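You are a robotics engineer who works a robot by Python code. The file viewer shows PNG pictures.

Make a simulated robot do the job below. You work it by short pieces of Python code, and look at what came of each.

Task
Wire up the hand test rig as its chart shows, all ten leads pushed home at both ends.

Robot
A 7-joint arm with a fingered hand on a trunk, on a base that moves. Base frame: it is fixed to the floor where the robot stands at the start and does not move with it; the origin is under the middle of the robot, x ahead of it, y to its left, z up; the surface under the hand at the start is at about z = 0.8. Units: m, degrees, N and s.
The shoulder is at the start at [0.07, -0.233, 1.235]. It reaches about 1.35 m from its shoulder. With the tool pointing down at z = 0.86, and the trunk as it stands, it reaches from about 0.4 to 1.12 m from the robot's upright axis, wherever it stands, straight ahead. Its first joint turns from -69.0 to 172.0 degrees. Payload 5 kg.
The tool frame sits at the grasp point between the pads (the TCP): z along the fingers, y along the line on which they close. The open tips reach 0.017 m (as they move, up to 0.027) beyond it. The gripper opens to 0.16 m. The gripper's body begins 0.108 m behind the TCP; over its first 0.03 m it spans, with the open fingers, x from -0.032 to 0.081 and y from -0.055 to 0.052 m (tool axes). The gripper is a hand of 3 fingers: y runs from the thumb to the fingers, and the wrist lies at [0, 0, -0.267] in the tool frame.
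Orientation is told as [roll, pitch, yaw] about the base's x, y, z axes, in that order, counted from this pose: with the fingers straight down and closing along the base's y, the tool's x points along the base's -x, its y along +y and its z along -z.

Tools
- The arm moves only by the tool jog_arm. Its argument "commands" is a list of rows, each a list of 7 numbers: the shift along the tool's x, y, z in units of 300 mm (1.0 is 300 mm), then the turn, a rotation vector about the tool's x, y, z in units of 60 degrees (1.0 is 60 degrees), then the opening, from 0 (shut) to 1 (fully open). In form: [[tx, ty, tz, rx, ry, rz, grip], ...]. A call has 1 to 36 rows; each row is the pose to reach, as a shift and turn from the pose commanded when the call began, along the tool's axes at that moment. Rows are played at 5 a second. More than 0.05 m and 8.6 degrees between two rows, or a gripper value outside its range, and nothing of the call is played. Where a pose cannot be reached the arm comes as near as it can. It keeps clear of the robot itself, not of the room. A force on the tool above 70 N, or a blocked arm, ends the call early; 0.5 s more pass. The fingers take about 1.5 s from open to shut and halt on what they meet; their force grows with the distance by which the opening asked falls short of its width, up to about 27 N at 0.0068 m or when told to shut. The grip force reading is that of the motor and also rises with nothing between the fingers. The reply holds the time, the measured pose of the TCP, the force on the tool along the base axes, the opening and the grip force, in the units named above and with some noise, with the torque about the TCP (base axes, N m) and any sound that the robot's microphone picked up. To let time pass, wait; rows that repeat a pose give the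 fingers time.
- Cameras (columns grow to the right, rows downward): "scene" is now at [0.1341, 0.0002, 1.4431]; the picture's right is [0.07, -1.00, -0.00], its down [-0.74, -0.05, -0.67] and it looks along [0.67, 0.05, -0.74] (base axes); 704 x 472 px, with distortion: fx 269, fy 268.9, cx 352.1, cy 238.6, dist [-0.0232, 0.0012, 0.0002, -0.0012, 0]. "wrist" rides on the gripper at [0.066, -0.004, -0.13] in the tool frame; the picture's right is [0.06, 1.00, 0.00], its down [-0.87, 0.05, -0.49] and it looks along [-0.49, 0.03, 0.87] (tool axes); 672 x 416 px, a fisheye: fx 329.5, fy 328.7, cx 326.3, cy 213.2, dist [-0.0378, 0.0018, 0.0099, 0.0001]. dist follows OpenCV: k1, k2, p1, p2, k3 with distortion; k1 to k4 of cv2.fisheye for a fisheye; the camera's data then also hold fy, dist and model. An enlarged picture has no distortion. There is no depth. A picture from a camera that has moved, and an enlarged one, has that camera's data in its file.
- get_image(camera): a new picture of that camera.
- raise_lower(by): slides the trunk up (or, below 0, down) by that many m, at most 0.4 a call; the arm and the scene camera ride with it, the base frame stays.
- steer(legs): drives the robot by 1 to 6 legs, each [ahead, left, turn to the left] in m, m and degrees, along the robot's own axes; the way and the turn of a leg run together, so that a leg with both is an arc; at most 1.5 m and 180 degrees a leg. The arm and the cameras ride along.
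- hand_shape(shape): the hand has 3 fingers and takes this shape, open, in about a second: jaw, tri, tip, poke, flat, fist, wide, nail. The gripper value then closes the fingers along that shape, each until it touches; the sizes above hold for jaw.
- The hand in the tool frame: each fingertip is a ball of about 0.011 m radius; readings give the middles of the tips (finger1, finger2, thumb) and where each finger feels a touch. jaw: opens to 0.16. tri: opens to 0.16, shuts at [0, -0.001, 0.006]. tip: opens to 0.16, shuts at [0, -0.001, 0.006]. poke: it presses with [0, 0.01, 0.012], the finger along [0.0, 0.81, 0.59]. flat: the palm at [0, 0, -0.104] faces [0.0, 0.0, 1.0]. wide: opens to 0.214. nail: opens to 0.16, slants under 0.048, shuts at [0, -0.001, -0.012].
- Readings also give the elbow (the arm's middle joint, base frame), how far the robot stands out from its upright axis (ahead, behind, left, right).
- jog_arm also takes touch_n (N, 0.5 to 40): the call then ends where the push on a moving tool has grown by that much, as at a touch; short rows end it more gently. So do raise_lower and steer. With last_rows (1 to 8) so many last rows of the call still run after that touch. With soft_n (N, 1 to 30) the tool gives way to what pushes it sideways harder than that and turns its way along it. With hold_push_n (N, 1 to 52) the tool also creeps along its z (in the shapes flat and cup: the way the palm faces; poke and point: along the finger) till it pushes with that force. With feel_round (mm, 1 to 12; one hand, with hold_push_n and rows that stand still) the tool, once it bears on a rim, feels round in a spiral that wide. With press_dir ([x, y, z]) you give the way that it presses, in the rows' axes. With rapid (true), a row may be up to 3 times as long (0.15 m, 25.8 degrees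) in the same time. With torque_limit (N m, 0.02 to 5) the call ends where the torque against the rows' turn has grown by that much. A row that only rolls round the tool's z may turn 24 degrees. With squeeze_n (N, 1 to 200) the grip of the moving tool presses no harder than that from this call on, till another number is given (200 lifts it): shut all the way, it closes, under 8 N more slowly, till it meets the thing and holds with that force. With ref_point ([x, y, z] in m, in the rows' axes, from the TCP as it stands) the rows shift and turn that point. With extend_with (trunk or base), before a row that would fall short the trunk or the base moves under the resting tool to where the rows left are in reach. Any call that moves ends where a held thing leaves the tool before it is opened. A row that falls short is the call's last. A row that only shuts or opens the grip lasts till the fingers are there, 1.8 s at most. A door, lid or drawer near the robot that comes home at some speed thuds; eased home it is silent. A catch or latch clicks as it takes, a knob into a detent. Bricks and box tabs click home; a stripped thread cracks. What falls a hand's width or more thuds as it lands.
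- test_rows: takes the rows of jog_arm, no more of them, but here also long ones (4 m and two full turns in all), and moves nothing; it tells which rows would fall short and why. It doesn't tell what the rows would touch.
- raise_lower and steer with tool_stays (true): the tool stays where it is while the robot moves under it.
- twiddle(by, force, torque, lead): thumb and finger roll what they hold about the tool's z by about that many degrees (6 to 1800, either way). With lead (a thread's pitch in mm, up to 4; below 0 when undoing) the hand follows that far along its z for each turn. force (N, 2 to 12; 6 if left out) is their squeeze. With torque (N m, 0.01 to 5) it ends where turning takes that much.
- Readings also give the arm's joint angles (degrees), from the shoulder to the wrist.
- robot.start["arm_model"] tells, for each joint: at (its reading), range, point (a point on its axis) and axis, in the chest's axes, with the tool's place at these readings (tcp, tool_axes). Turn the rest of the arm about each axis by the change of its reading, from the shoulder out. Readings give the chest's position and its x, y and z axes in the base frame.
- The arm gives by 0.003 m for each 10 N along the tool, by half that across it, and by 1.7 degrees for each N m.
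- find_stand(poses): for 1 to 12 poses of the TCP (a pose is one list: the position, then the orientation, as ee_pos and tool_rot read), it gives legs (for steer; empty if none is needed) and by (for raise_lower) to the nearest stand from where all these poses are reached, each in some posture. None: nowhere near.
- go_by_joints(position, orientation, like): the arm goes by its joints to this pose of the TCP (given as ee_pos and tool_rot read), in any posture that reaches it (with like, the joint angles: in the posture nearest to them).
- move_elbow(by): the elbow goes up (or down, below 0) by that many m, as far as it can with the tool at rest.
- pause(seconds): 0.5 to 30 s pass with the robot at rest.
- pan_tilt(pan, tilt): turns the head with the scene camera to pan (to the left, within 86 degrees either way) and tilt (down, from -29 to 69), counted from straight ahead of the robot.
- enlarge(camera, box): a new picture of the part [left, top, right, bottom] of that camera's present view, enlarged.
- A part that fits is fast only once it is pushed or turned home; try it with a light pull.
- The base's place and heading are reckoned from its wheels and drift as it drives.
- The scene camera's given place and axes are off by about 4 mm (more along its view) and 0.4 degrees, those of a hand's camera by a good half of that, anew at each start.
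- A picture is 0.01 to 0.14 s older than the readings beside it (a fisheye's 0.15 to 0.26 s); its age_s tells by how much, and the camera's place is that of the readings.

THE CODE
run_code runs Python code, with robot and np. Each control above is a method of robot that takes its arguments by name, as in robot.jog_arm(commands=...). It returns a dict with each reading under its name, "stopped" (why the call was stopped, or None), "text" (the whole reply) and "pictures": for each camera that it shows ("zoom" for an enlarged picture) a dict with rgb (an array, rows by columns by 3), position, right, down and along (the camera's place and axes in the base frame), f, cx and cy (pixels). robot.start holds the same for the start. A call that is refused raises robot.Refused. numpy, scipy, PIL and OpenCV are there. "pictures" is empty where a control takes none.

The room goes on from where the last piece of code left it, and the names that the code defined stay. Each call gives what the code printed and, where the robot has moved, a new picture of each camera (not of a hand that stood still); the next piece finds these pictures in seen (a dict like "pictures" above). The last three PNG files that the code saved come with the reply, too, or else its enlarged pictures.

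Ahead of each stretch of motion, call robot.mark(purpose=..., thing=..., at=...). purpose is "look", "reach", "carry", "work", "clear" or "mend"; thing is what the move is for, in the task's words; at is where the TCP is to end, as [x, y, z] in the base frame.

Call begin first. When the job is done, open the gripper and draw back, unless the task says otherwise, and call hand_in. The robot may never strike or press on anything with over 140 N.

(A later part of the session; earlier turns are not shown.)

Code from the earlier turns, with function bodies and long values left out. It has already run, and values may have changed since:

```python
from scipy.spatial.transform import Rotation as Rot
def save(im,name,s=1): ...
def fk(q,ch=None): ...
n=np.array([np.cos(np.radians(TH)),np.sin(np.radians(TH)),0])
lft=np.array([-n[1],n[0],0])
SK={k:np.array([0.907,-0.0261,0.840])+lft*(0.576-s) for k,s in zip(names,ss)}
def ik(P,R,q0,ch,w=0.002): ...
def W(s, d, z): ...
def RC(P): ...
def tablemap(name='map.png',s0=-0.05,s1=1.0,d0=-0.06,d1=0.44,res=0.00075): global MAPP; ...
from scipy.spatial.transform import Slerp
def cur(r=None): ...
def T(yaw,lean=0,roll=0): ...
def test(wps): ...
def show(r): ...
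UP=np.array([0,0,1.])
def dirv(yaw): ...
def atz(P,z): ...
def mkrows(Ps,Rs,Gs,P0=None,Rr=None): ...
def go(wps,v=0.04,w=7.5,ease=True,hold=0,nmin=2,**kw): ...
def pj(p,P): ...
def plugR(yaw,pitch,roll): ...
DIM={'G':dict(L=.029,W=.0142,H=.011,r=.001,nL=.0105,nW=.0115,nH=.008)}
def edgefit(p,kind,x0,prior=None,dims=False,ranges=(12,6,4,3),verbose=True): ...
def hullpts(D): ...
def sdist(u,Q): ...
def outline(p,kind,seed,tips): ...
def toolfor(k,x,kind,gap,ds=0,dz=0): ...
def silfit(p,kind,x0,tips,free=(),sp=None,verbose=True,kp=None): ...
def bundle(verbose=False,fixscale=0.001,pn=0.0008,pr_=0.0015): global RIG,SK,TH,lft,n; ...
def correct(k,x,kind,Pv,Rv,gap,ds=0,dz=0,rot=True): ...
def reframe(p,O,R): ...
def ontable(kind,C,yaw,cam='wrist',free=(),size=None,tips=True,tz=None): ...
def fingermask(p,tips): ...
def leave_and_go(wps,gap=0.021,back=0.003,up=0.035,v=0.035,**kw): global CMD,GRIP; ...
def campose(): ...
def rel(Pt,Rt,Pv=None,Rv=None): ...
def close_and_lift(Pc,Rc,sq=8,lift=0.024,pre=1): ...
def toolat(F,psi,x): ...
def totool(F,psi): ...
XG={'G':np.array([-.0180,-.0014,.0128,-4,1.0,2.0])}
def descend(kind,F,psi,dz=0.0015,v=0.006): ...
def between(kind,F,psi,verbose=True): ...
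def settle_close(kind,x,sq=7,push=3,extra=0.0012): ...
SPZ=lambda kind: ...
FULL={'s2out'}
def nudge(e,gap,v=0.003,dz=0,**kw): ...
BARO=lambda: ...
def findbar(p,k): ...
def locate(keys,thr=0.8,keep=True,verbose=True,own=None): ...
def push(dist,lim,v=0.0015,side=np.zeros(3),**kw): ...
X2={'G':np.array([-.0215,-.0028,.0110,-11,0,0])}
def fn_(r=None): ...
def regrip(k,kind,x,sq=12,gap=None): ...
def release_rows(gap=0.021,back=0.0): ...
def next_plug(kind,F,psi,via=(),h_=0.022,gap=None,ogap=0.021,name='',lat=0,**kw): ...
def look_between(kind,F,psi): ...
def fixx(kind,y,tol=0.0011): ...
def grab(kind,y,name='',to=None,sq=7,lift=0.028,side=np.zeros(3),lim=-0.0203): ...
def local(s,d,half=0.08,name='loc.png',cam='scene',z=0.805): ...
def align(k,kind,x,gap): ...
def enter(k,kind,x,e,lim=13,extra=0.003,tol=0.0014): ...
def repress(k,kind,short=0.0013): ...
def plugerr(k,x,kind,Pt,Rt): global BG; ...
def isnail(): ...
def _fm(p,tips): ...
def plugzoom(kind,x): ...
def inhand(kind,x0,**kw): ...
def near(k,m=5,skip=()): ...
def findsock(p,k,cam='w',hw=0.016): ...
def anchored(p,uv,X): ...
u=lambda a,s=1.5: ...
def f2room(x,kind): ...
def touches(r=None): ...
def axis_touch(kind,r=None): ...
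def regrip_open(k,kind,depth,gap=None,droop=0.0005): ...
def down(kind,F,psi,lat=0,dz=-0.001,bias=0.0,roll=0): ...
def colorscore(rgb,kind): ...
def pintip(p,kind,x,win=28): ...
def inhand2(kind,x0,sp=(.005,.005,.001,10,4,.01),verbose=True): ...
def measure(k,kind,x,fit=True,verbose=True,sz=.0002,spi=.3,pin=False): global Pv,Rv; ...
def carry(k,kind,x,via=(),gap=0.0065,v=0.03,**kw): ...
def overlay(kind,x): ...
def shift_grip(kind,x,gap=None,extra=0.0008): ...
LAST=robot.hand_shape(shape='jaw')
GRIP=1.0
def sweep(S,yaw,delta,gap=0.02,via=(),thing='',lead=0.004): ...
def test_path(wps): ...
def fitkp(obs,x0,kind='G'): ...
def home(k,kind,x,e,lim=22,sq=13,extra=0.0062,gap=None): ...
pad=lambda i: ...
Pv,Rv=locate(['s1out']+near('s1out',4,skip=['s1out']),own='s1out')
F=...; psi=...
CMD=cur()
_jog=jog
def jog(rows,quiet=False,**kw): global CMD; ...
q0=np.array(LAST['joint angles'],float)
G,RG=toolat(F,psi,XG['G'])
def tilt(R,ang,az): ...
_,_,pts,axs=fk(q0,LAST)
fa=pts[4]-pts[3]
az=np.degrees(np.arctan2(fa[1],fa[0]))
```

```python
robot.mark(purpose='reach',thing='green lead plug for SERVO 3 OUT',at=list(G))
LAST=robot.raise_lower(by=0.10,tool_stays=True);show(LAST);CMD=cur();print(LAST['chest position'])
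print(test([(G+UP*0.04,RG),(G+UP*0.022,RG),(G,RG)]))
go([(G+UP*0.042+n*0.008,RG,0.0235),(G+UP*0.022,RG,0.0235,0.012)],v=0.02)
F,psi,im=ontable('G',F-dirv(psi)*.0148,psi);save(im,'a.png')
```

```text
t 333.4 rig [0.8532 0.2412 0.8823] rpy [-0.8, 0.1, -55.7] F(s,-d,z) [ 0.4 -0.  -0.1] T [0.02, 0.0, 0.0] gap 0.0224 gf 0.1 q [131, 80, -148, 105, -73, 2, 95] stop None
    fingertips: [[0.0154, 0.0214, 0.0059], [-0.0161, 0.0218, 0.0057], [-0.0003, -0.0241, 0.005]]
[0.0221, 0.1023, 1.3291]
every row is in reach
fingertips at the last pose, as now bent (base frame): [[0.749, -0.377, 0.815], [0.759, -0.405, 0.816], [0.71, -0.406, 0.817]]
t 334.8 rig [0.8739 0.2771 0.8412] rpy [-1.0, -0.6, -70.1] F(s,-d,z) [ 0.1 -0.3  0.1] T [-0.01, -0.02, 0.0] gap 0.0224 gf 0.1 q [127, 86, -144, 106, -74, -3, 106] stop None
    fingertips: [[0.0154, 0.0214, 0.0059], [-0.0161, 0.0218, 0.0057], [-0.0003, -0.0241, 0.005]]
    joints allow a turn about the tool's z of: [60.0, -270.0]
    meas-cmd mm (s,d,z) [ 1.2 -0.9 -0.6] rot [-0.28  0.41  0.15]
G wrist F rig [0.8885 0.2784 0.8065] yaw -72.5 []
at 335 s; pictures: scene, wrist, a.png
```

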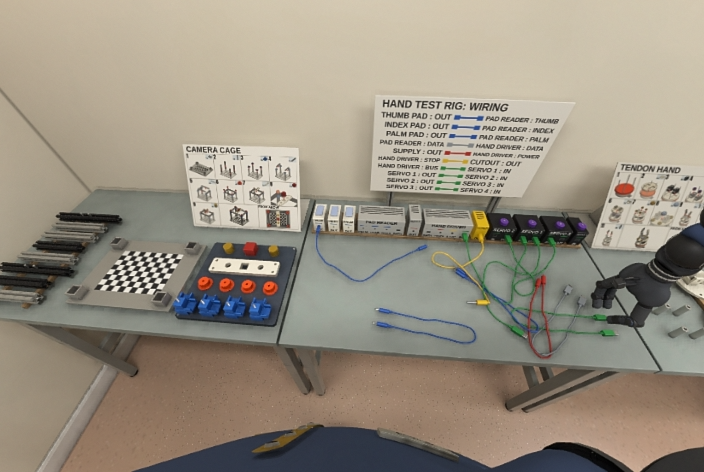

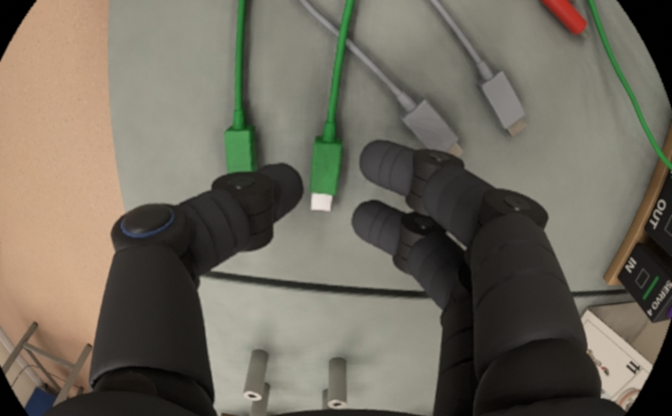

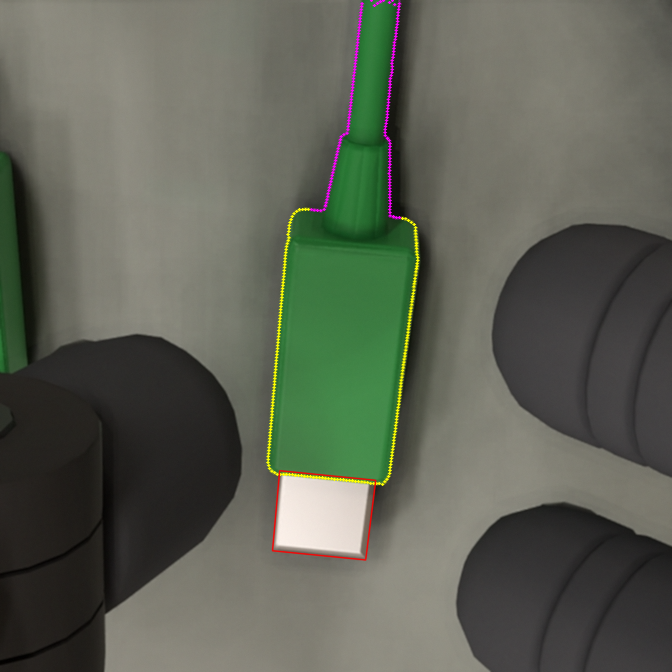

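```python
def down(kind,F,psi,lat=0,dz=-0.002,bias=0.0,roll=0):
    G,RG=toolat(F,psi,XG[kind]);G=G+np.cross(UP,dirv(psi))*lat-dirv(psi)*bias
    if roll:
        Q=Rot.from_rotvec(dirv(psi)*np.radians(roll)).as_matrix();G=F+Q@(G-F)+UP*0.02*abs(np.radians(roll));RG=Q@RG
    Pc,Rc=rel(G,RG)
    go([(Pc+UP*0.007,Rc,None,0.005),(Pc+UP*dz,Rc,None,0.003)],ease=False,touch_n=2.5)
    x=totool(F,psi);x[2]=XG[kind][2]
    if DIM[kind].get('round'): x[5]=0
    y,im=inhand(kind,x,sp=[.005,.005,.0015,10,.4,.4 if not DIM[kind].get('round') else .01]);print('kinematic z %.1f'%(totool(F,psi)[2]*1000))
    return y,im
def shut(kind,y,sq=11,hp=4):
    jog(mkrows([CMD[0]]*2,[CMD[1]]*2,[0,0]),squeeze_n=sq,hold_push_n=hp)
    return inhand(kind,np.r_[y[0],XG[kind][1],XG[kind][2],XG[kind][3],y[4:]])
y,im=down('G',F,psi);save(im,'a.png')
```

```text
t 336.7 rig [0.8723 0.279  0.8191] rpy [-0.5, -0.5, -70.5] F(s,-d,z) [-0.2 -0.9  0.1] T [0.01, -0.03, -0.02] gap 0.0224 gf 0.0 q [126, 86, -145, 106, -72, -3, 107] stop None
    fingertips: [[0.0154, 0.0214, 0.0059], [-0.0161, 0.0218, 0.0057], [-0.0003, -0.0241, 0.005]]
    joints allow a turn about the tool's z of: [60.0, -270.0]
    meas-cmd mm (s,d,z) [ 1.2 -0.9  2.3] rot [-0.22  0.34 -0.24]
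fit F mm [-15.98  -1.26  13.35] ypr [-2.1  0.7  0.5] sd [0.15 0.04 0.27 0.1  0.39 0.33] n 306 med px 0.23 {}
kinematic z 13.7
at 337 s; pictures: scene, wrist, a.png
```

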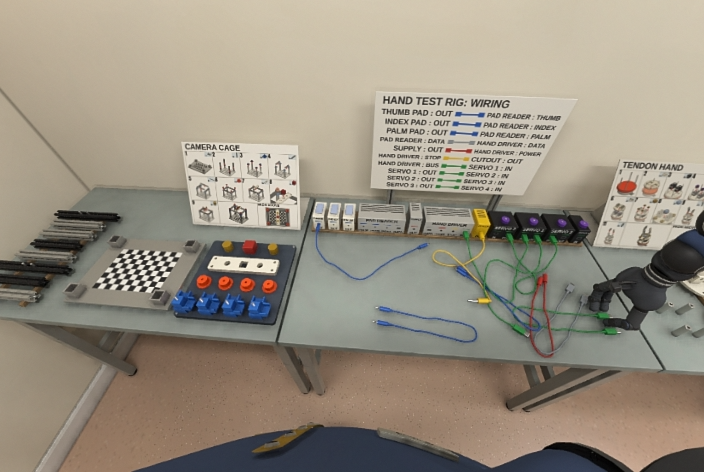

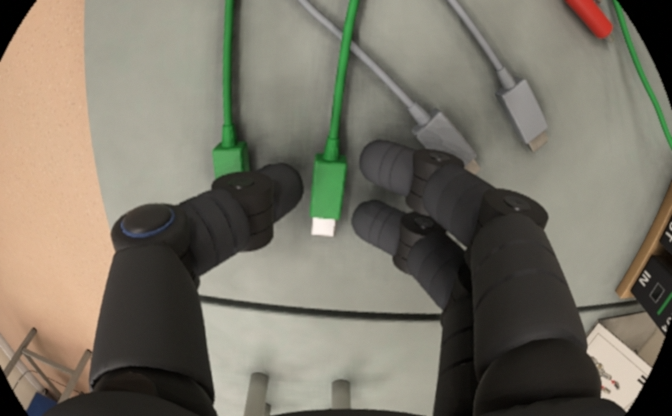

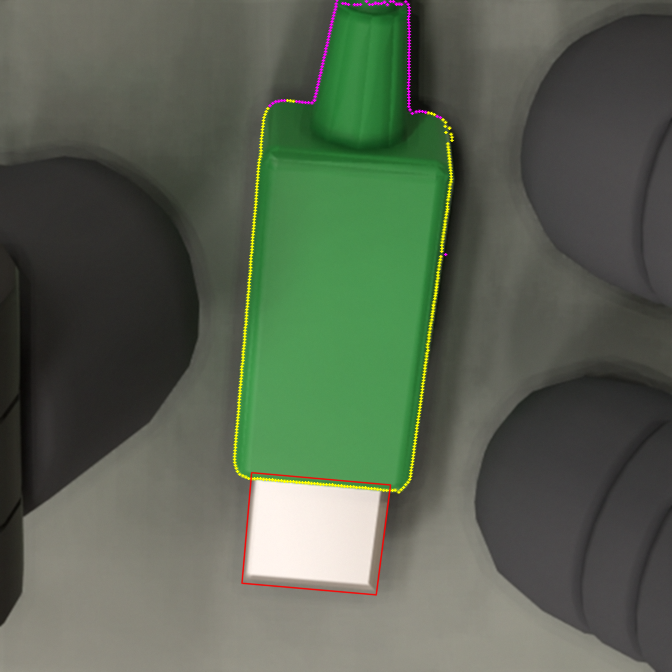

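```python
go([(CMD[0]-UP*0.0022+CMD[1]@np.array([0.0006,0,0]),CMD[1],None,0.0012)],ease=False,touch_n=2.5)
y0,im=shut('G',y);save(im,'a.png')
```

```text
t 337.7 rig [0.8725 0.279  0.8187] rpy [-0.5, -0.5, -70.6] F(s,-d,z) [ 0.1 -0.6  0.1] T [0.01, -0.02, 0.02] gap 0.0227 gf 0.0 q [126, 86, -145, 106, -72, -3, 107] stop stopped in row 2: the force on the tool changed by as much as was asked; the commanded pose now lies on the row's line, as far along as the tool got
    fingertips: [[0.0154, 0.0214, 0.0059], [-0.0161, 0.0218, 0.0057], [-0.0003, -0.0241, 0.005]]
    joints allow a turn about the tool's z of: [60.0, -270.0]
    stopped in row 2: the force on the tool changed by as much as was asked; the commanded pose now lies on the row's line, as far along as the tool got
    meas-cmd mm (s,d,z) [ 0.8 -0.8 -0.2] rot [-0.22  0.34 -0.34]
t 339.6 rig [0.8709 0.2784 0.8193] rpy [-0.6, -0.4, -70.5] F(s,-d,z) [-0.1 -0.2  2.5] T [0.06, -0.01, -0.01] gap 0.0111 gf 11.0 q [126, 86, -145, 106, -72, -3, 106] stop None
    mean force: [-0.51, -0.27, 5.17]
    fingertips: [[0.0157, 0.0157, 0.0057], [-0.0147, 0.0152, 0.0062], [0.0001, -0.017, 0.0054]]
    touch: [[0.0138, 0.0089, 0.0083], [-0.0152, 0.0075, 0.0063], [0.0016, -0.0091, 0.0081]]
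    joints allow a turn about the tool's z of: [60.0, -270.0]
    meas-cmd mm (s,d,z) [0. 0. 0.] rot [0. 0. 0.]
fit F mm [-16.6   -0.42  13.34] ypr [-2.3  0.6 -0.5] sd [0.21 0.12 0.31 0.57 1.   1.7 ] n 101 med px 0.35 {}
at 340 s; pictures: scene, wrist, a.png
```

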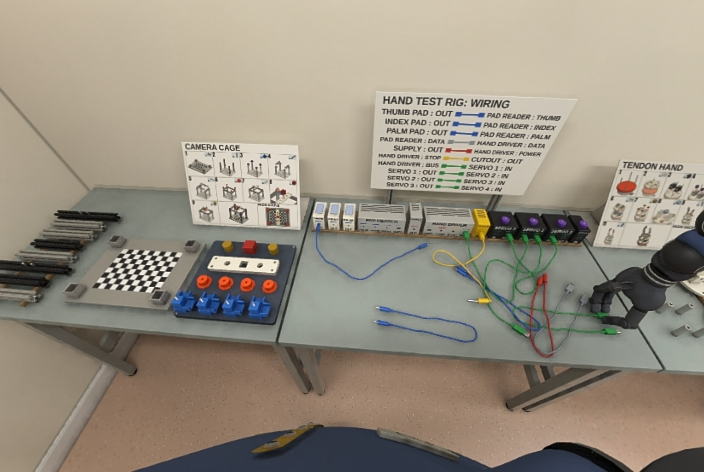

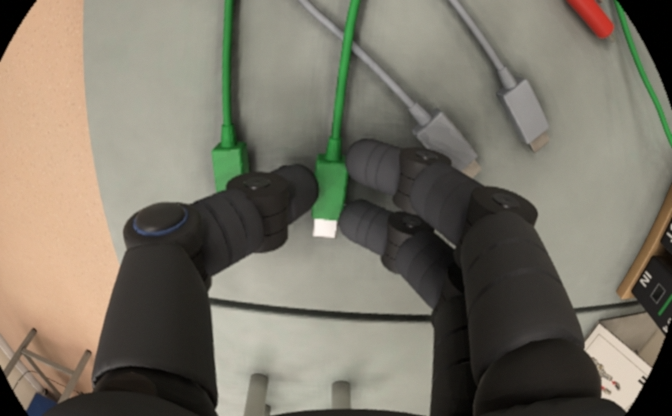

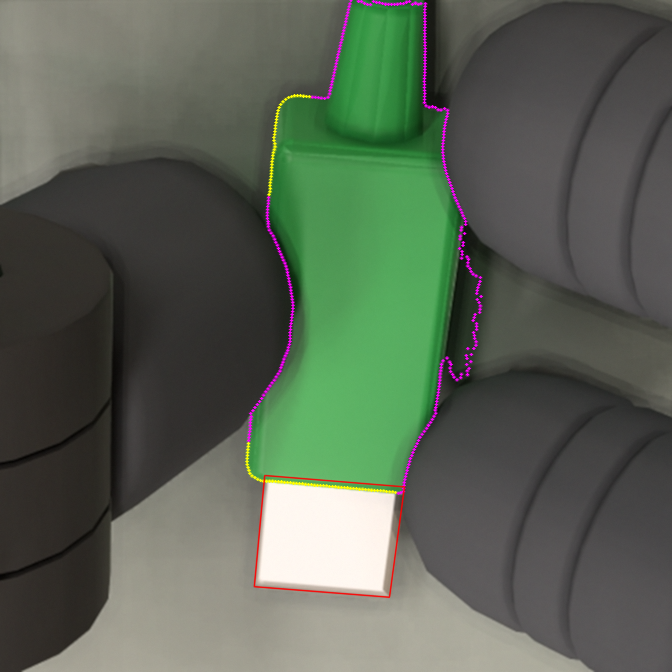

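```python
robot.mark(purpose='carry',thing='green lead plug to SERVO 3 OUT',at=list(SK['s3out']-n*0.035+UP*0.013))
x,e,im=carry('s3out','G',y0,via=[(CMD[0]+UP*0.012,CMD[1],None,0.005),(W(0.872,0.225,0.872),T(-48),None,0.016),(W(0.867,0.11,0.872),T(5),None,0.018)],v=0.016,gap=0.0055)
if im is not None: save(im,'a.png')
tablemap();None
```

```text
t 344.3 rig [0.8616 0.0347 0.851 ] rpy [0.3, -1.2, 19.7] F(s,-d,z) [-0.5 -0.4 -0.4] T [0.0, 0.01, 0.0] gap 0.0109 gf 11.3 q [103, 62, -124, 78, -68, 10, 14] stop None
    fingertips: [[0.0157, 0.0157, 0.0057], [-0.0147, 0.0152, 0.0062], [0.0001, -0.017, 0.0054]]
    touch: [[0.0131, 0.0082, 0.0056], [-0.0148, 0.0061, 0.007], [-0.0001, -0.0083, 0.0065]]
    joints allow a turn about the tool's z of: [160.0, -190.0]
    meas-cmd mm (s,d,z) [-0.3  1.6 -0.9] rot [-0.09 -0.6   0.09]
  seen bar:s3out bar:s2out s2in bar:s2in | shift [ 1.2  1.1 -0. ] res 1.3
fit F mm [-16.51  -0.35  13.37] ypr [-2.5  0.7 -1. ] sd [0.11 0.06 0.18 0.2  0.3  0.41] n 141 med px 0.37 {}
nose tip off socket (s,gap,z) mm [1.07 6.72 0.17] plug ypr [-0.2 -0.6 -0.7] | body gap if level with socket 17.78
at 344 s; pictures: scene, wrist, a.png, map.png
```

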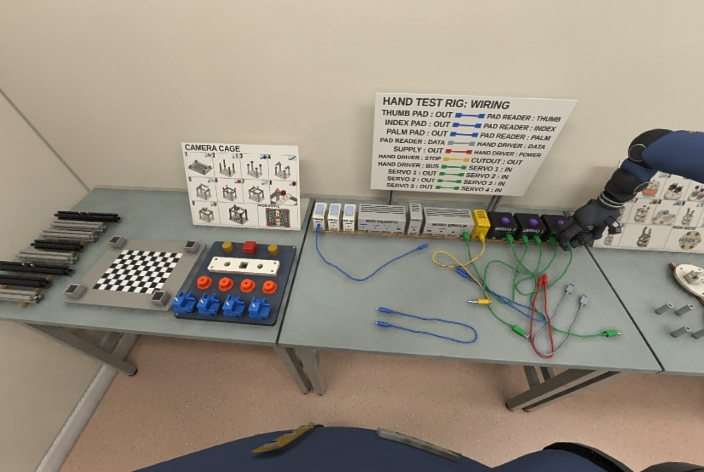

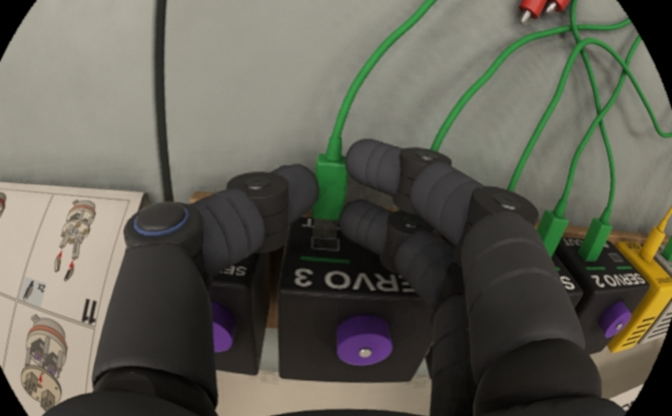

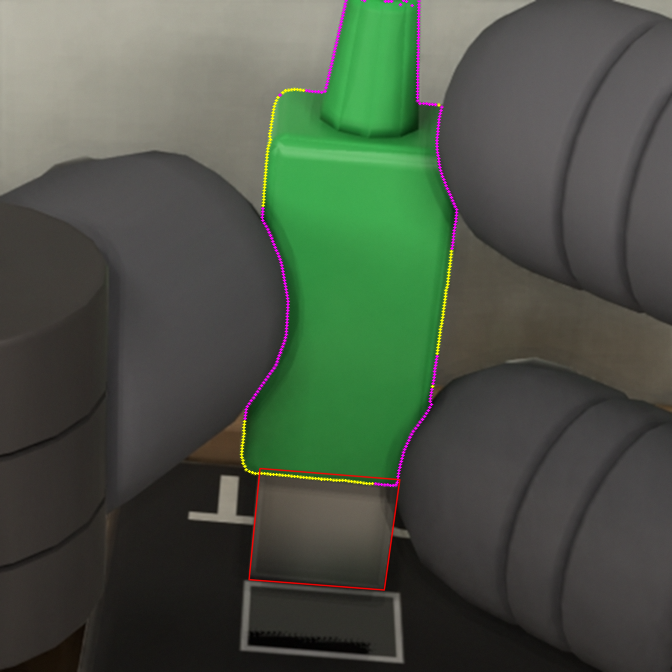

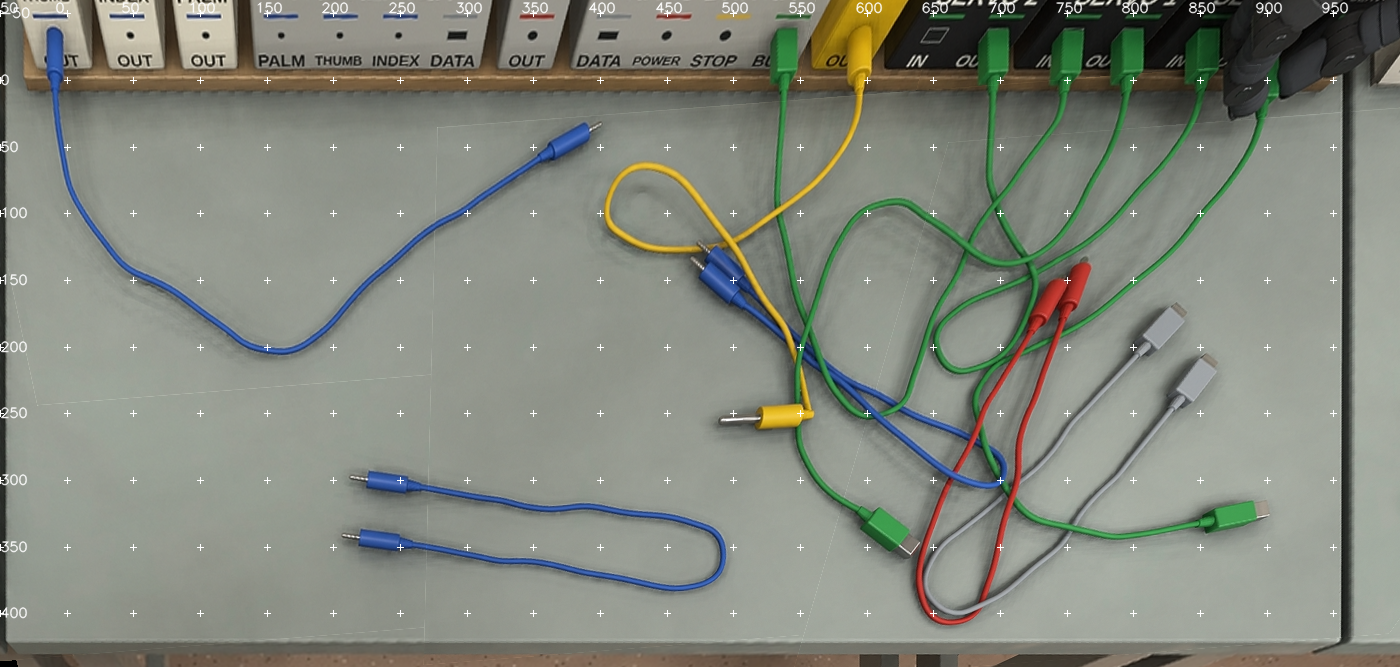

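```python
x,e,im=enter('s3out','G',x,e,extra=0.0045,lim=14);save(im,'a.png')
```

```text
room 3.2
t 347.0 rig [0.8613 0.0242 0.8496] rpy [0.3, -0.9, 19.8] F(s,-d,z) [ 0.3 -5.3  3.3] T [0.0, -0.07, 0.11] gap 0.0114 gf 10.9 q [102, 61, -124, 76, -68, 11, 13] stop stopped in row 8: the force on the tool changed by as much as was asked; the commanded pose now lies on the row's line, as far along as the tool got
    fingertips: [[0.0157, 0.0157, 0.0057], [-0.0147, 0.0152, 0.0062], [0.0001, -0.0163, 0.0047]]
    touch: [[0.013, 0.0083, 0.006], [-0.0166, 0.0089, 0.0061], [0.0001, -0.008, 0.0061]]
    joints allow a turn about the tool's z of: [160.0, -190.0]
    stopped in row 8: the force on the tool changed by as much as was asked; the commanded pose now lies on the row's line, as far along as the tool got
    meas-cmd mm (s,d,z) [ 0.1  0.  -2.2] rot [-0.19 -0.32  0.19]
  seen bar:s3out bar:s2out s2in bar:s2in | shift [0.9 1.4 0.4] res 1.1
fit F mm [-17.02  -0.38  13.28] ypr [-3.2  0.7 -1.4] sd [0.11 0.1  0.18 0.3  0.3  0.48] n 135 med px 0.29 {}
nose tip off socket (s,gap,z) mm [ 0.38 -4.25 -0.58] plug ypr [-0.6 -0.3 -1. ] | body gap if level with socket 7.23
at 347 s; pictures: scene, wrist, a.png
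```

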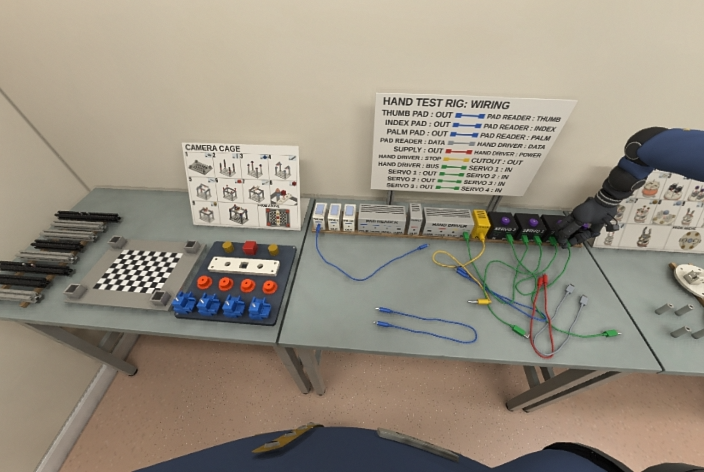

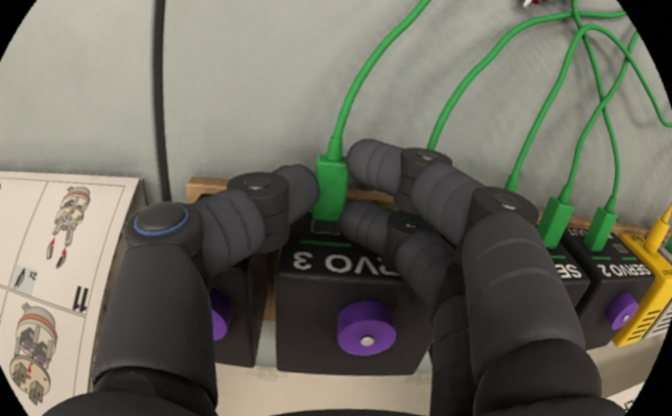

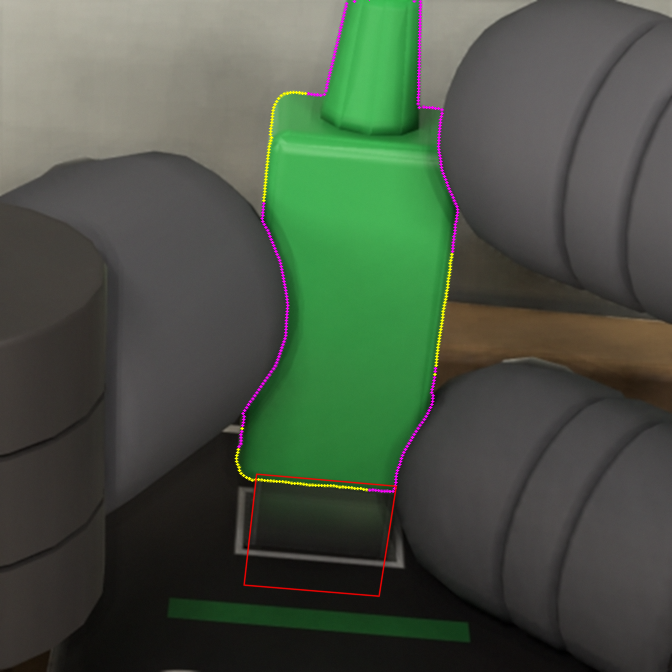

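```python
def reopen(k,kind,depth,roll=0,gap=None):
    global Pv,Rv
    gap=gap or DIM[kind]['W']+0.004;X=X2[kind].copy();X[5]=roll;rd=DIM[kind].get('round')
    base=CMD[0]-n*max(0,fn_())*0.00022+UP*np.clip(LAST['ft_force'][2],-4,4)*0.0002
    Rt=np.array([n,lft,UP]).T@plugR(*X[3:6]).T;Pt=SK[k]-n*(DIM[kind]['nL']-depth)-Rt@X[:3]
    Pc=base+(Pt-Pv);Rc=(Rt@Rv.T)@CMD[1];Rh=Slerp([0,1],Rot.from_matrix([CMD[1],Rc]))(0.5).as_matrix()
    jog(mkrows([base,base,(base+Pc)/2,Pc,Pc],[CMD[1],CMD[1],Rh,Rc,Rc],[gap/.16]*5))
    Pv,Rv=locate([k]+near(k,4,skip=[k]),own=k)
    y,im=inhand(kind,X,sp=[.005,.005,.002,5,3,.01 if rd else 3]);e,ypr=plugerr(k,y,kind,Pv,Rv)
    a=plugR(*y[3:6])[:,0];Fi=y[:3]+a*(DIM[kind]['nL']+e[1]);Fi=Fi-(Rv.T@n)*(DIM[kind]['nL']+e[1])
    print('front on the true axis',(Fi*1000).round(1),'wanted',(X[:3]*1000).round(1))
    return y,e,Fi-X[:3],im
def finish(k,kind,y,e,err,lim=18,sq=14,extra=0.0058,tol=0.001):
    robot.mark(purpose='work',thing='plug home into socket '+k,at=list(CMD[0]+n*(DIM[kind]['nL']+e[1])))
    R=CMD[1];d=np.where(abs(err)>tol,err,0)
    if d.any(): jog(mkrows([CMD[0]+R@d]*2,[R]*2,[GRIP]*2),quiet=True)
    jog(mkrows([CMD[0]]*2,[R]*2,[0]*2),squeeze_n=sq)
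    push(DIM[kind]['nL']+e[1]+extra,lim,v=0.002,hold=1)
    return measure(k,kind,np.r_[y[:3]-d,X2[kind][3],0,y[5]],sz=.0005,spi=1)
y,e,err,im=reopen('s3out','G',0.004,roll=-4);save(im,'a.png')
```

```text
t 348.3 rig [0.8632 0.0314 0.849 ] rpy [3.8, -0.6, 25.7] F(s,-d,z) [ 1.  -0.1  0.9] T [-0.01, 0.02, -0.01] gap 0.0169 gf 0.0 q [102, 62, -124, 74, -67, 15, 6] stop None
    fingertips: [[0.0155, 0.019, 0.0059], [-0.0153, 0.019, 0.0058], [-0.0002, -0.0202, 0.0049]]
    touch: [-, [-0.0165, 0.0341, 0.0049], -]
    joints allow a turn about the tool's z of: [170.0, -180.0]
    meas-cmd mm (s,d,z) [ 0.1 -0.6  0.1] rot [-0.19 -0.51  0.19]
  seen bar:s3out bar:s2out s2in bar:s2in | shift [1.5 1.6 0.3] res 0.7
fit F mm [-23.58  -1.84   9.53] ypr [-9.8 -0.9 -4.4] sd [0.19 0.04 0.24 0.16 0.95 0.45] n 241 med px 0.46 {}
nose tip off socket (s,gap,z) mm [ 0.23 -3.88  0.09] plug ypr [-1.5 -1.  -0.5] | body gap if level with socket 7.28
front on the true axis [-23.5  -2.    9.4] wanted [-23.7  -1.4   9. ]
at 348 s; pictures: scene, wrist, a.png
```

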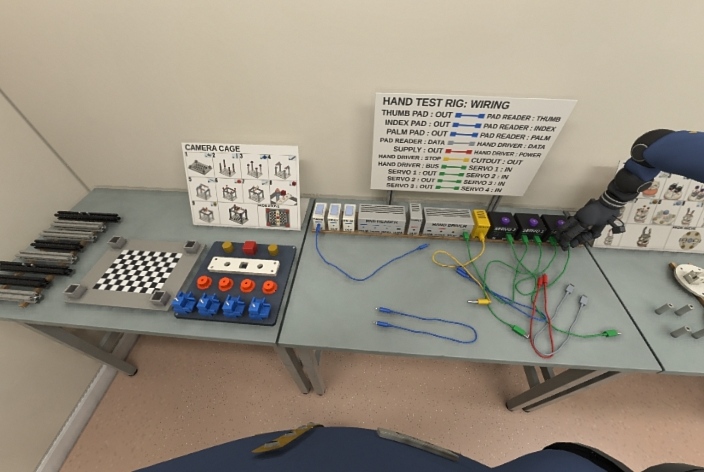

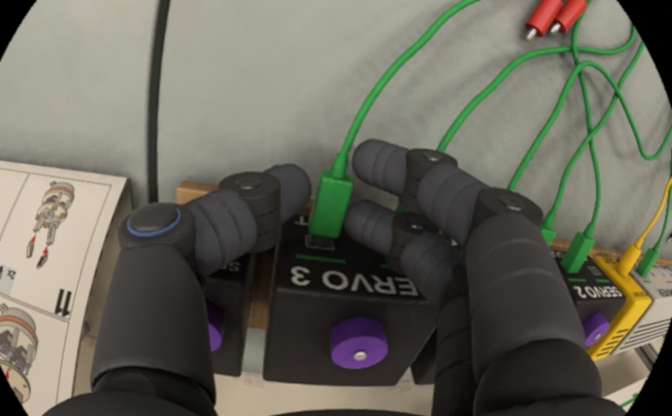

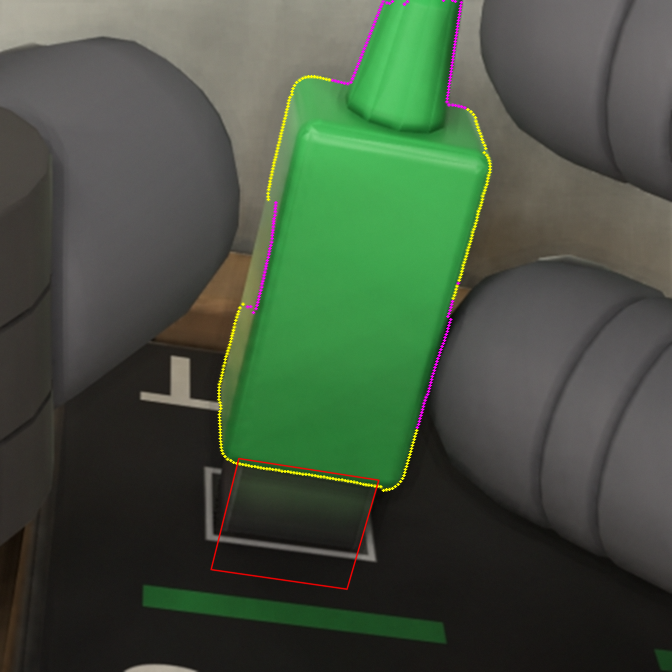

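```python
x,e,im=finish('s3out','G',y,e,err,tol=0.0005);save(im,'a.png')
```

```text
t 350.0 rig [0.8638 0.0313 0.8487] rpy [3.7, -0.6, 25.7] F(s,-d,z) [ 1.2 -0.8  0.2] T [0.02, 0.0, -0.03] gap 0.0082 gf 14.2 q [102, 62, -124, 74, -68, 15, 6] stop None
    mean force: [-0.12, -0.6, 0.18]
    fingertips: [[0.0156, 0.0136, 0.0056], [-0.0143, 0.0148, 0.0059], [0.0002, -0.0145, 0.0057]]
    touch: [[0.0154, 0.0057, 0.0101], [-0.0145, 0.0067, 0.007], [-0.0009, -0.0063, 0.0055]]
    joints allow a turn about the tool's z of: [170.0, -180.0]
    meas-cmd mm (s,d,z) [ 0.  -0.6 -0.2] rot [-0.28 -0.55  0.19]
t 351.8 rig [0.863  0.0226 0.8486] rpy [3.8, 0.0, 25.6] F(s,-d,z) [  0.2 -13.2   2.5] T [-0.03, 0.1, -0.03] gap 0.0083 gf 14.3 q [101, 60, -124, 72, -68, 16, 5] stop None
    fingertips: [[0.0148, 0.0122, 0.0056], [-0.0151, 0.0156, 0.006], [0.0, -0.0149, 0.0043]]
    touch: [[0.014, 0.0064, 0.0088], [-0.0142, 0.0072, 0.0065], [-0.0006, -0.0067, 0.0047]]
    joints allow a turn about the tool's z of: [170.0, -180.0]
    heard: snap
    meas-cmd mm (s,d,z) [-0.7  3.7 -0.3] rot [-0.45  0.04  0.1 ]
  seen bar:s3out bar:s2out bar:s2in | shift [0.5 2.1 0.1] res 0.2
fit F mm [-22.43  -1.03   9.13] ypr [-6.8 -0.2 -4.9] sd [0.2  0.05 0.28 0.17 0.87 0.47] n 125 med px 0.41 {}
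nose tip off socket (s,gap,z) mm [  0.14 -10.19   0.61] plug ypr [ 1.6  0.1 -1.1] | body gap if level with socket 0.51
at 352 s; pictures: scene, wrist, a.png
```

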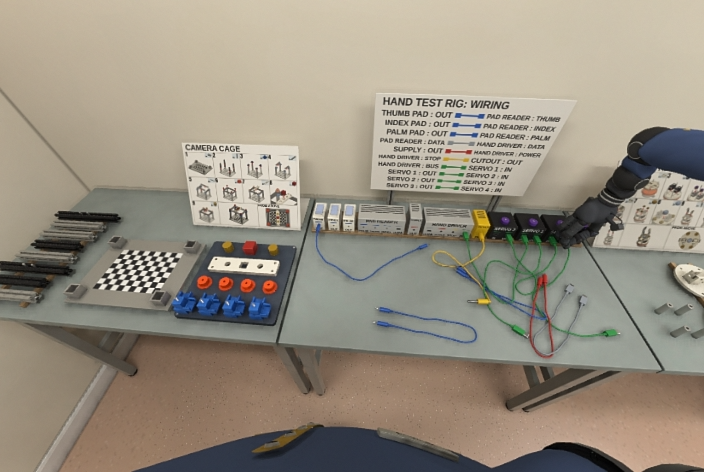

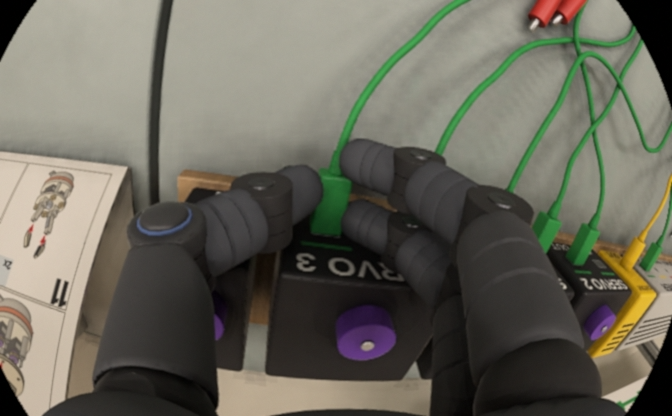

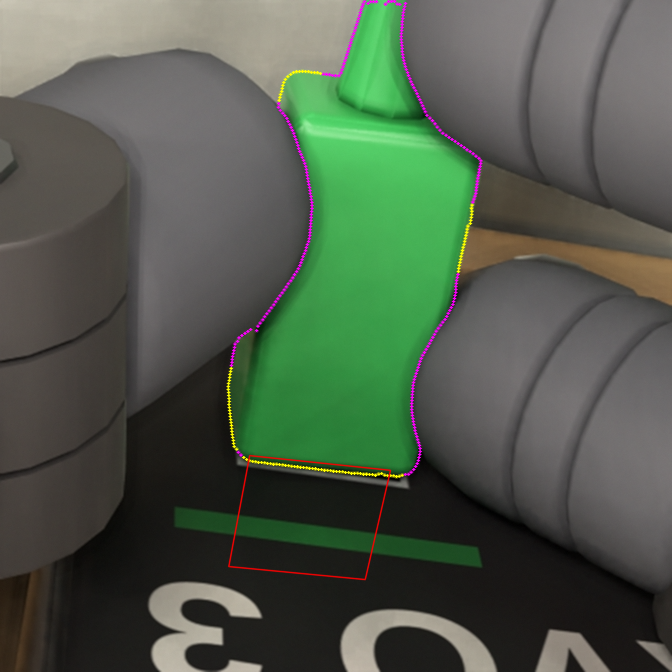

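```python
FULL.add('s3out')
F,psi,im=ontable('G',W(0.875,0.326,0.806),-62,cam='scene');G,RG=toolat(F,psi,XG['G'])
print(test([(CMD[0]+UP*0.035,CMD[1]),(W(0.868,0.15,0.88),T(-10)),(W(0.868,0.25,0.875),T(-45)),(atz(G,0.875),RG),(G+UP*0.022,RG),(G,RG)]))
```

```text
G scene F rig [0.8848 0.3256 0.8066] yaw -61.3 []
every row is in reach
fingertips at the last pose, as now bent (base frame): [[0.688, -0.39, 0.811], [0.706, -0.414, 0.81], [0.671, -0.417, 0.813]]
at 352 s; pictures: scene, wrist, 1422_zoom.png
```

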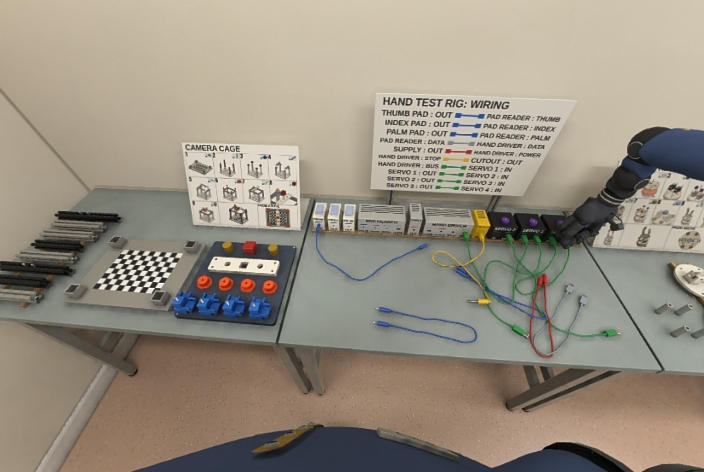

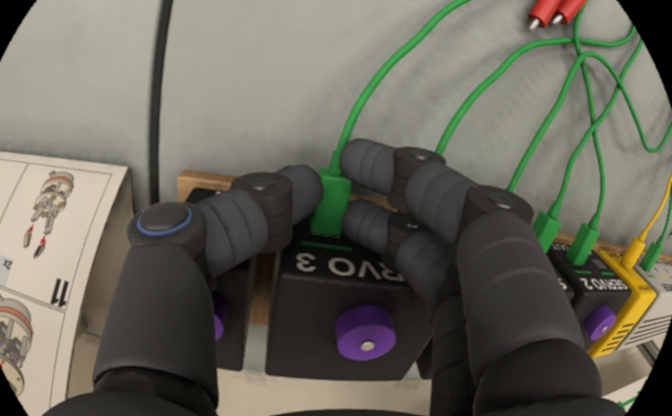

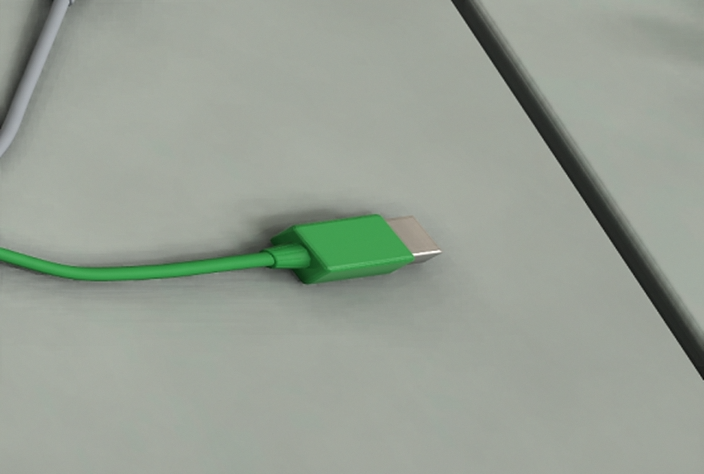

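```python
XG['G'][0]=-0.0165
robot.mark(purpose='clear',thing='green plug in SERVO 3 OUT',at=list(CMD[0]+UP*0.035))
F,psi,im=next_plug('G',F,psi,via=[(W(0.868,0.15,0.882),T(-10),0.022)],gap=0.0235,ogap=0.0185,name='green lead plug for SERVO 4 IN')
if not LAST['stopped']:
    y,im=down('G',F,psi,dz=-0.0035);save(im,'a.png')
```

```text
t 356.6 rig [0.8665 0.3275 0.8396] rpy [-0.4, -0.8, -58.8] F(s,-d,z) [ 0.3 -0.1 -0.1] T [0.02, 0.01, 0.01] gap 0.0235 gf 0.1 q [102, 93, -116, 112, -78, -7, 95] stop None
    fingertips: [[0.015, 0.0219, 0.0068], [-0.0146, 0.0219, 0.0055], [-0.0001, -0.0237, 0.0052]]
    joints allow a turn about the tool's z of: [70.0, -260.0]
    meas-cmd mm (s,d,z) [-1.9 -0.8 -2.2] rot [-0.21 -0.27 -0.01]
G wrist F rig [0.8862 0.3256 0.8065] yaw -60.8 []
t 358.6 rig [0.8734 0.3283 0.8183] rpy [-0.4, -0.7, -58.3] F(s,-d,z) [-0.5 -0.7  1.1] T [0.02, -0.02, 0.01] gap 0.0238 gf 0.1 q [100, 92, -116, 110, -75, -7, 93] stop stopped in row 7: the force on the tool changed by as much as was asked; the commanded pose now lies on the row's line, as far along as the tool got
    fingertips: [[0.0151, 0.0223, 0.0064], [-0.0146, 0.0219, 0.0055], [-0.0001, -0.0237, 0.0052]]
    touch: [[0.0208, 0.0197, 0.0186], -, -]
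    joints allow a turn about the tool's z of: [80.0, -260.0]
    stopped in row 7: the force on the tool changed by as much as was asked; the commanded pose now lies on the row's line, as far along as the tool got
    meas-cmd mm (s,d,z) [ 3.6 -0.   0.1] rot [-0.32 -0.44  0.12]
fit F mm [-15.73  -1.46  13.92] ypr [-2.8  0.9 -0.3] sd [0.15 0.03 0.26 0.1  0.39 0.24] n 291 med px 0.32 {}
kinematic z 12.8
at 359 s; pictures: scene, wrist, a.png
```

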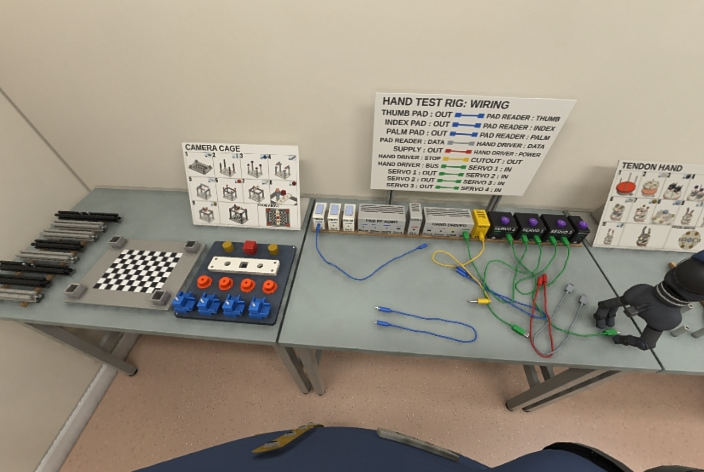

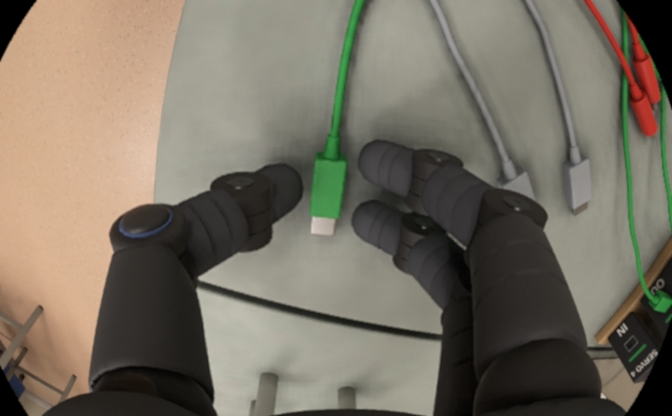

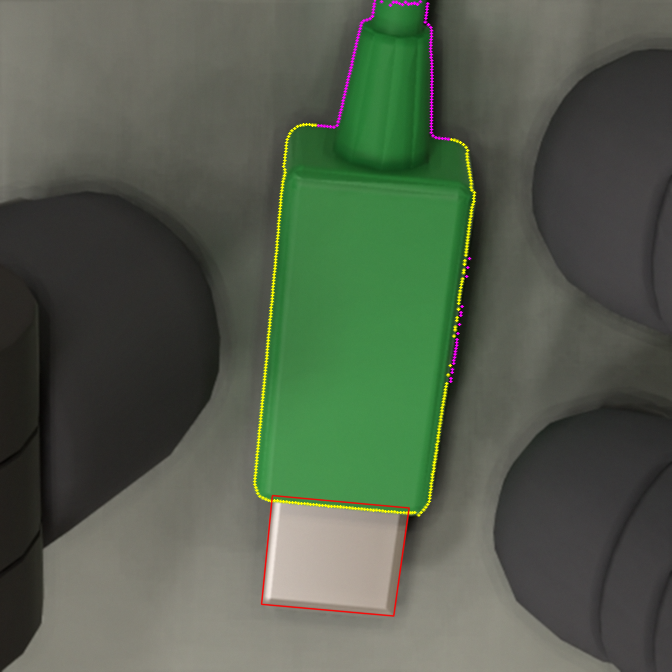

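```python
Pc=CMD[0]+CMD[1]@np.array([0.0012,0,0.0004]);jog(mkrows([Pc]*2,[CMD[1]]*2,[GRIP]*2),quiet=True)
y0,im=shut('G',y+[-0.001,0,0,0,0,0]);save(im,'a.png')
```

```text
t 360.7 rig [0.8699 0.3279 0.8189] rpy [-0.4, -0.6, -58.2] F(s,-d,z) [0.  1.4 2. ] T [0.03, 0.02, 0.01] gap 0.0114 gf 10.8 q [100, 92, -116, 110, -75, -7, 93] stop None
    mean force: [0.11, 0.25, 2.25]
    fingertips: [[0.0145, 0.0166, 0.0058], [-0.0151, 0.0151, 0.0064], [0.0, -0.0171, 0.004]]
    touch: [[0.0132, 0.0103, 0.0086], [-0.0142, 0.0074, 0.0073], [0.0001, -0.0081, 0.0068]]
    joints allow a turn about the tool's z of: [80.0, -260.0]
    meas-cmd mm (s,d,z) [0. 0. 0.] rot [0. 0. 0.]
fit F mm [-17.98  -1.45  13.32] ypr [-6.5  1.1 -2.7] sd [0.18 0.11 0.26 0.37 0.97 0.79] n 115 med px 0.25 {}
at 361 s; pictures: scene, wrist, a.png
```

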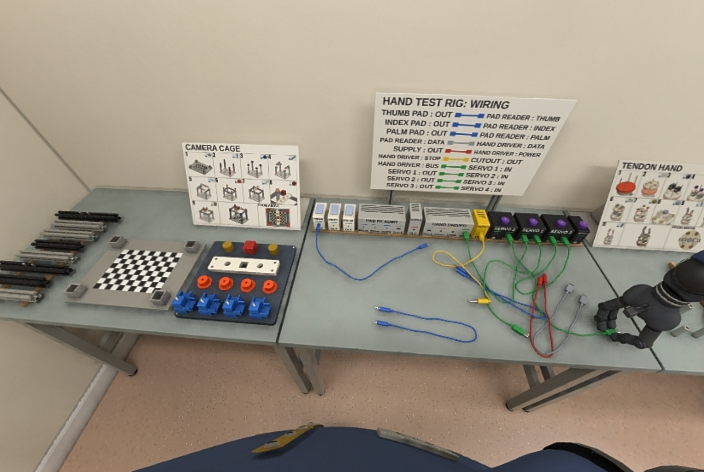

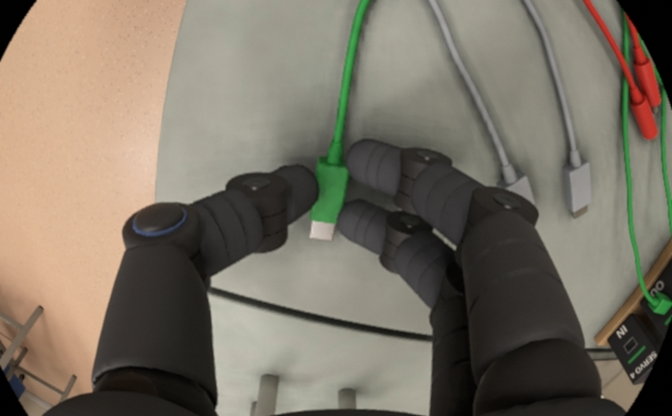

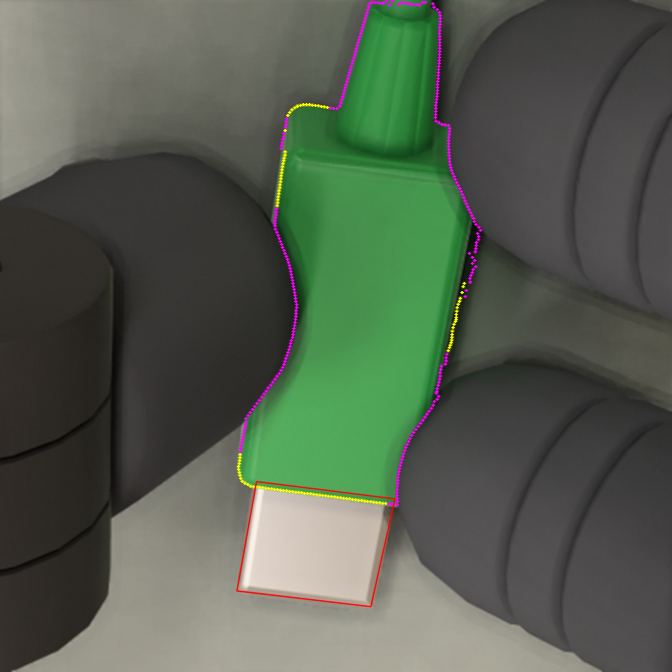

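```python
R=CMD[1];P0=CMD[0]+UP*0.0005;Pc=P0+R@np.array([-0.0017,0,0])
jog(mkrows([P0,Pc,Pc-UP*0.0012],[R]*3,[0.0185/.16]*3),quiet=True)
y0,im=shut('G',np.array([-0.0165,-0.001,0.0134,-3,0.8,0]));save(im,'a.png')
def settle(kind,y,tol=0.0006,xt=None):
    """one small shift so that the commanded pose has the plug's front at the wanted place; the shutting call settles on that pose"""
    e=cur()[0]-CMD[0];R=CMD[1];xt=XG[kind][0] if xt is None else xt
    fx=y[0]+(y[2]-XG[kind][2])*0.5+(R.T@e)[0];fy=y[1]-XG[kind][1]+(R.T@e)[1]
    d=np.array([fx-xt,fy if abs(fy)>0.0015 else 0,0]);print('settle',(d*1000).round(1))
    if np.linalg.norm(d)>tol: jog(mkrows([CMD[0]+R@d]*2,[R]*2,[GRIP]*2),quiet=True)
    return np.r_[xt,y[1:]]
```

```text
t 363.3 rig [0.872  0.3274 0.8185] rpy [-0.4, -0.7, -58.2] F(s,-d,z) [-0.3  0.5  1.9] T [0.04, 0.01, -0.02] gap 0.0133 gf 11.0 q [100, 92, -116, 110, -75, -7, 93] stop None
    mean force: [-0.64, -0.21, 3.75]
    fingertips: [[0.0142, 0.0166, 0.0065], [-0.0155, 0.0149, 0.0058], [-0.0004, -0.0172, 0.0036]]
    touch: [[0.0161, 0.0104, 0.0085], [-0.0145, 0.0068, 0.0058], [-0.0007, -0.0071, 0.0061]]
    joints allow a turn about the tool's z of: [80.0, -260.0]
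    meas-cmd mm (s,d,z) [0. 0. 0.] rot [0. 0. 0.]
fit F mm [-15.65  -0.9   13.58] ypr [-4.5  1.1 -2.3] sd [0.18 0.16 0.28 0.48 0.98 0.75] n 141 med px 0.39 {}
at 363 s; pictures: scene, wrist, a.png
```

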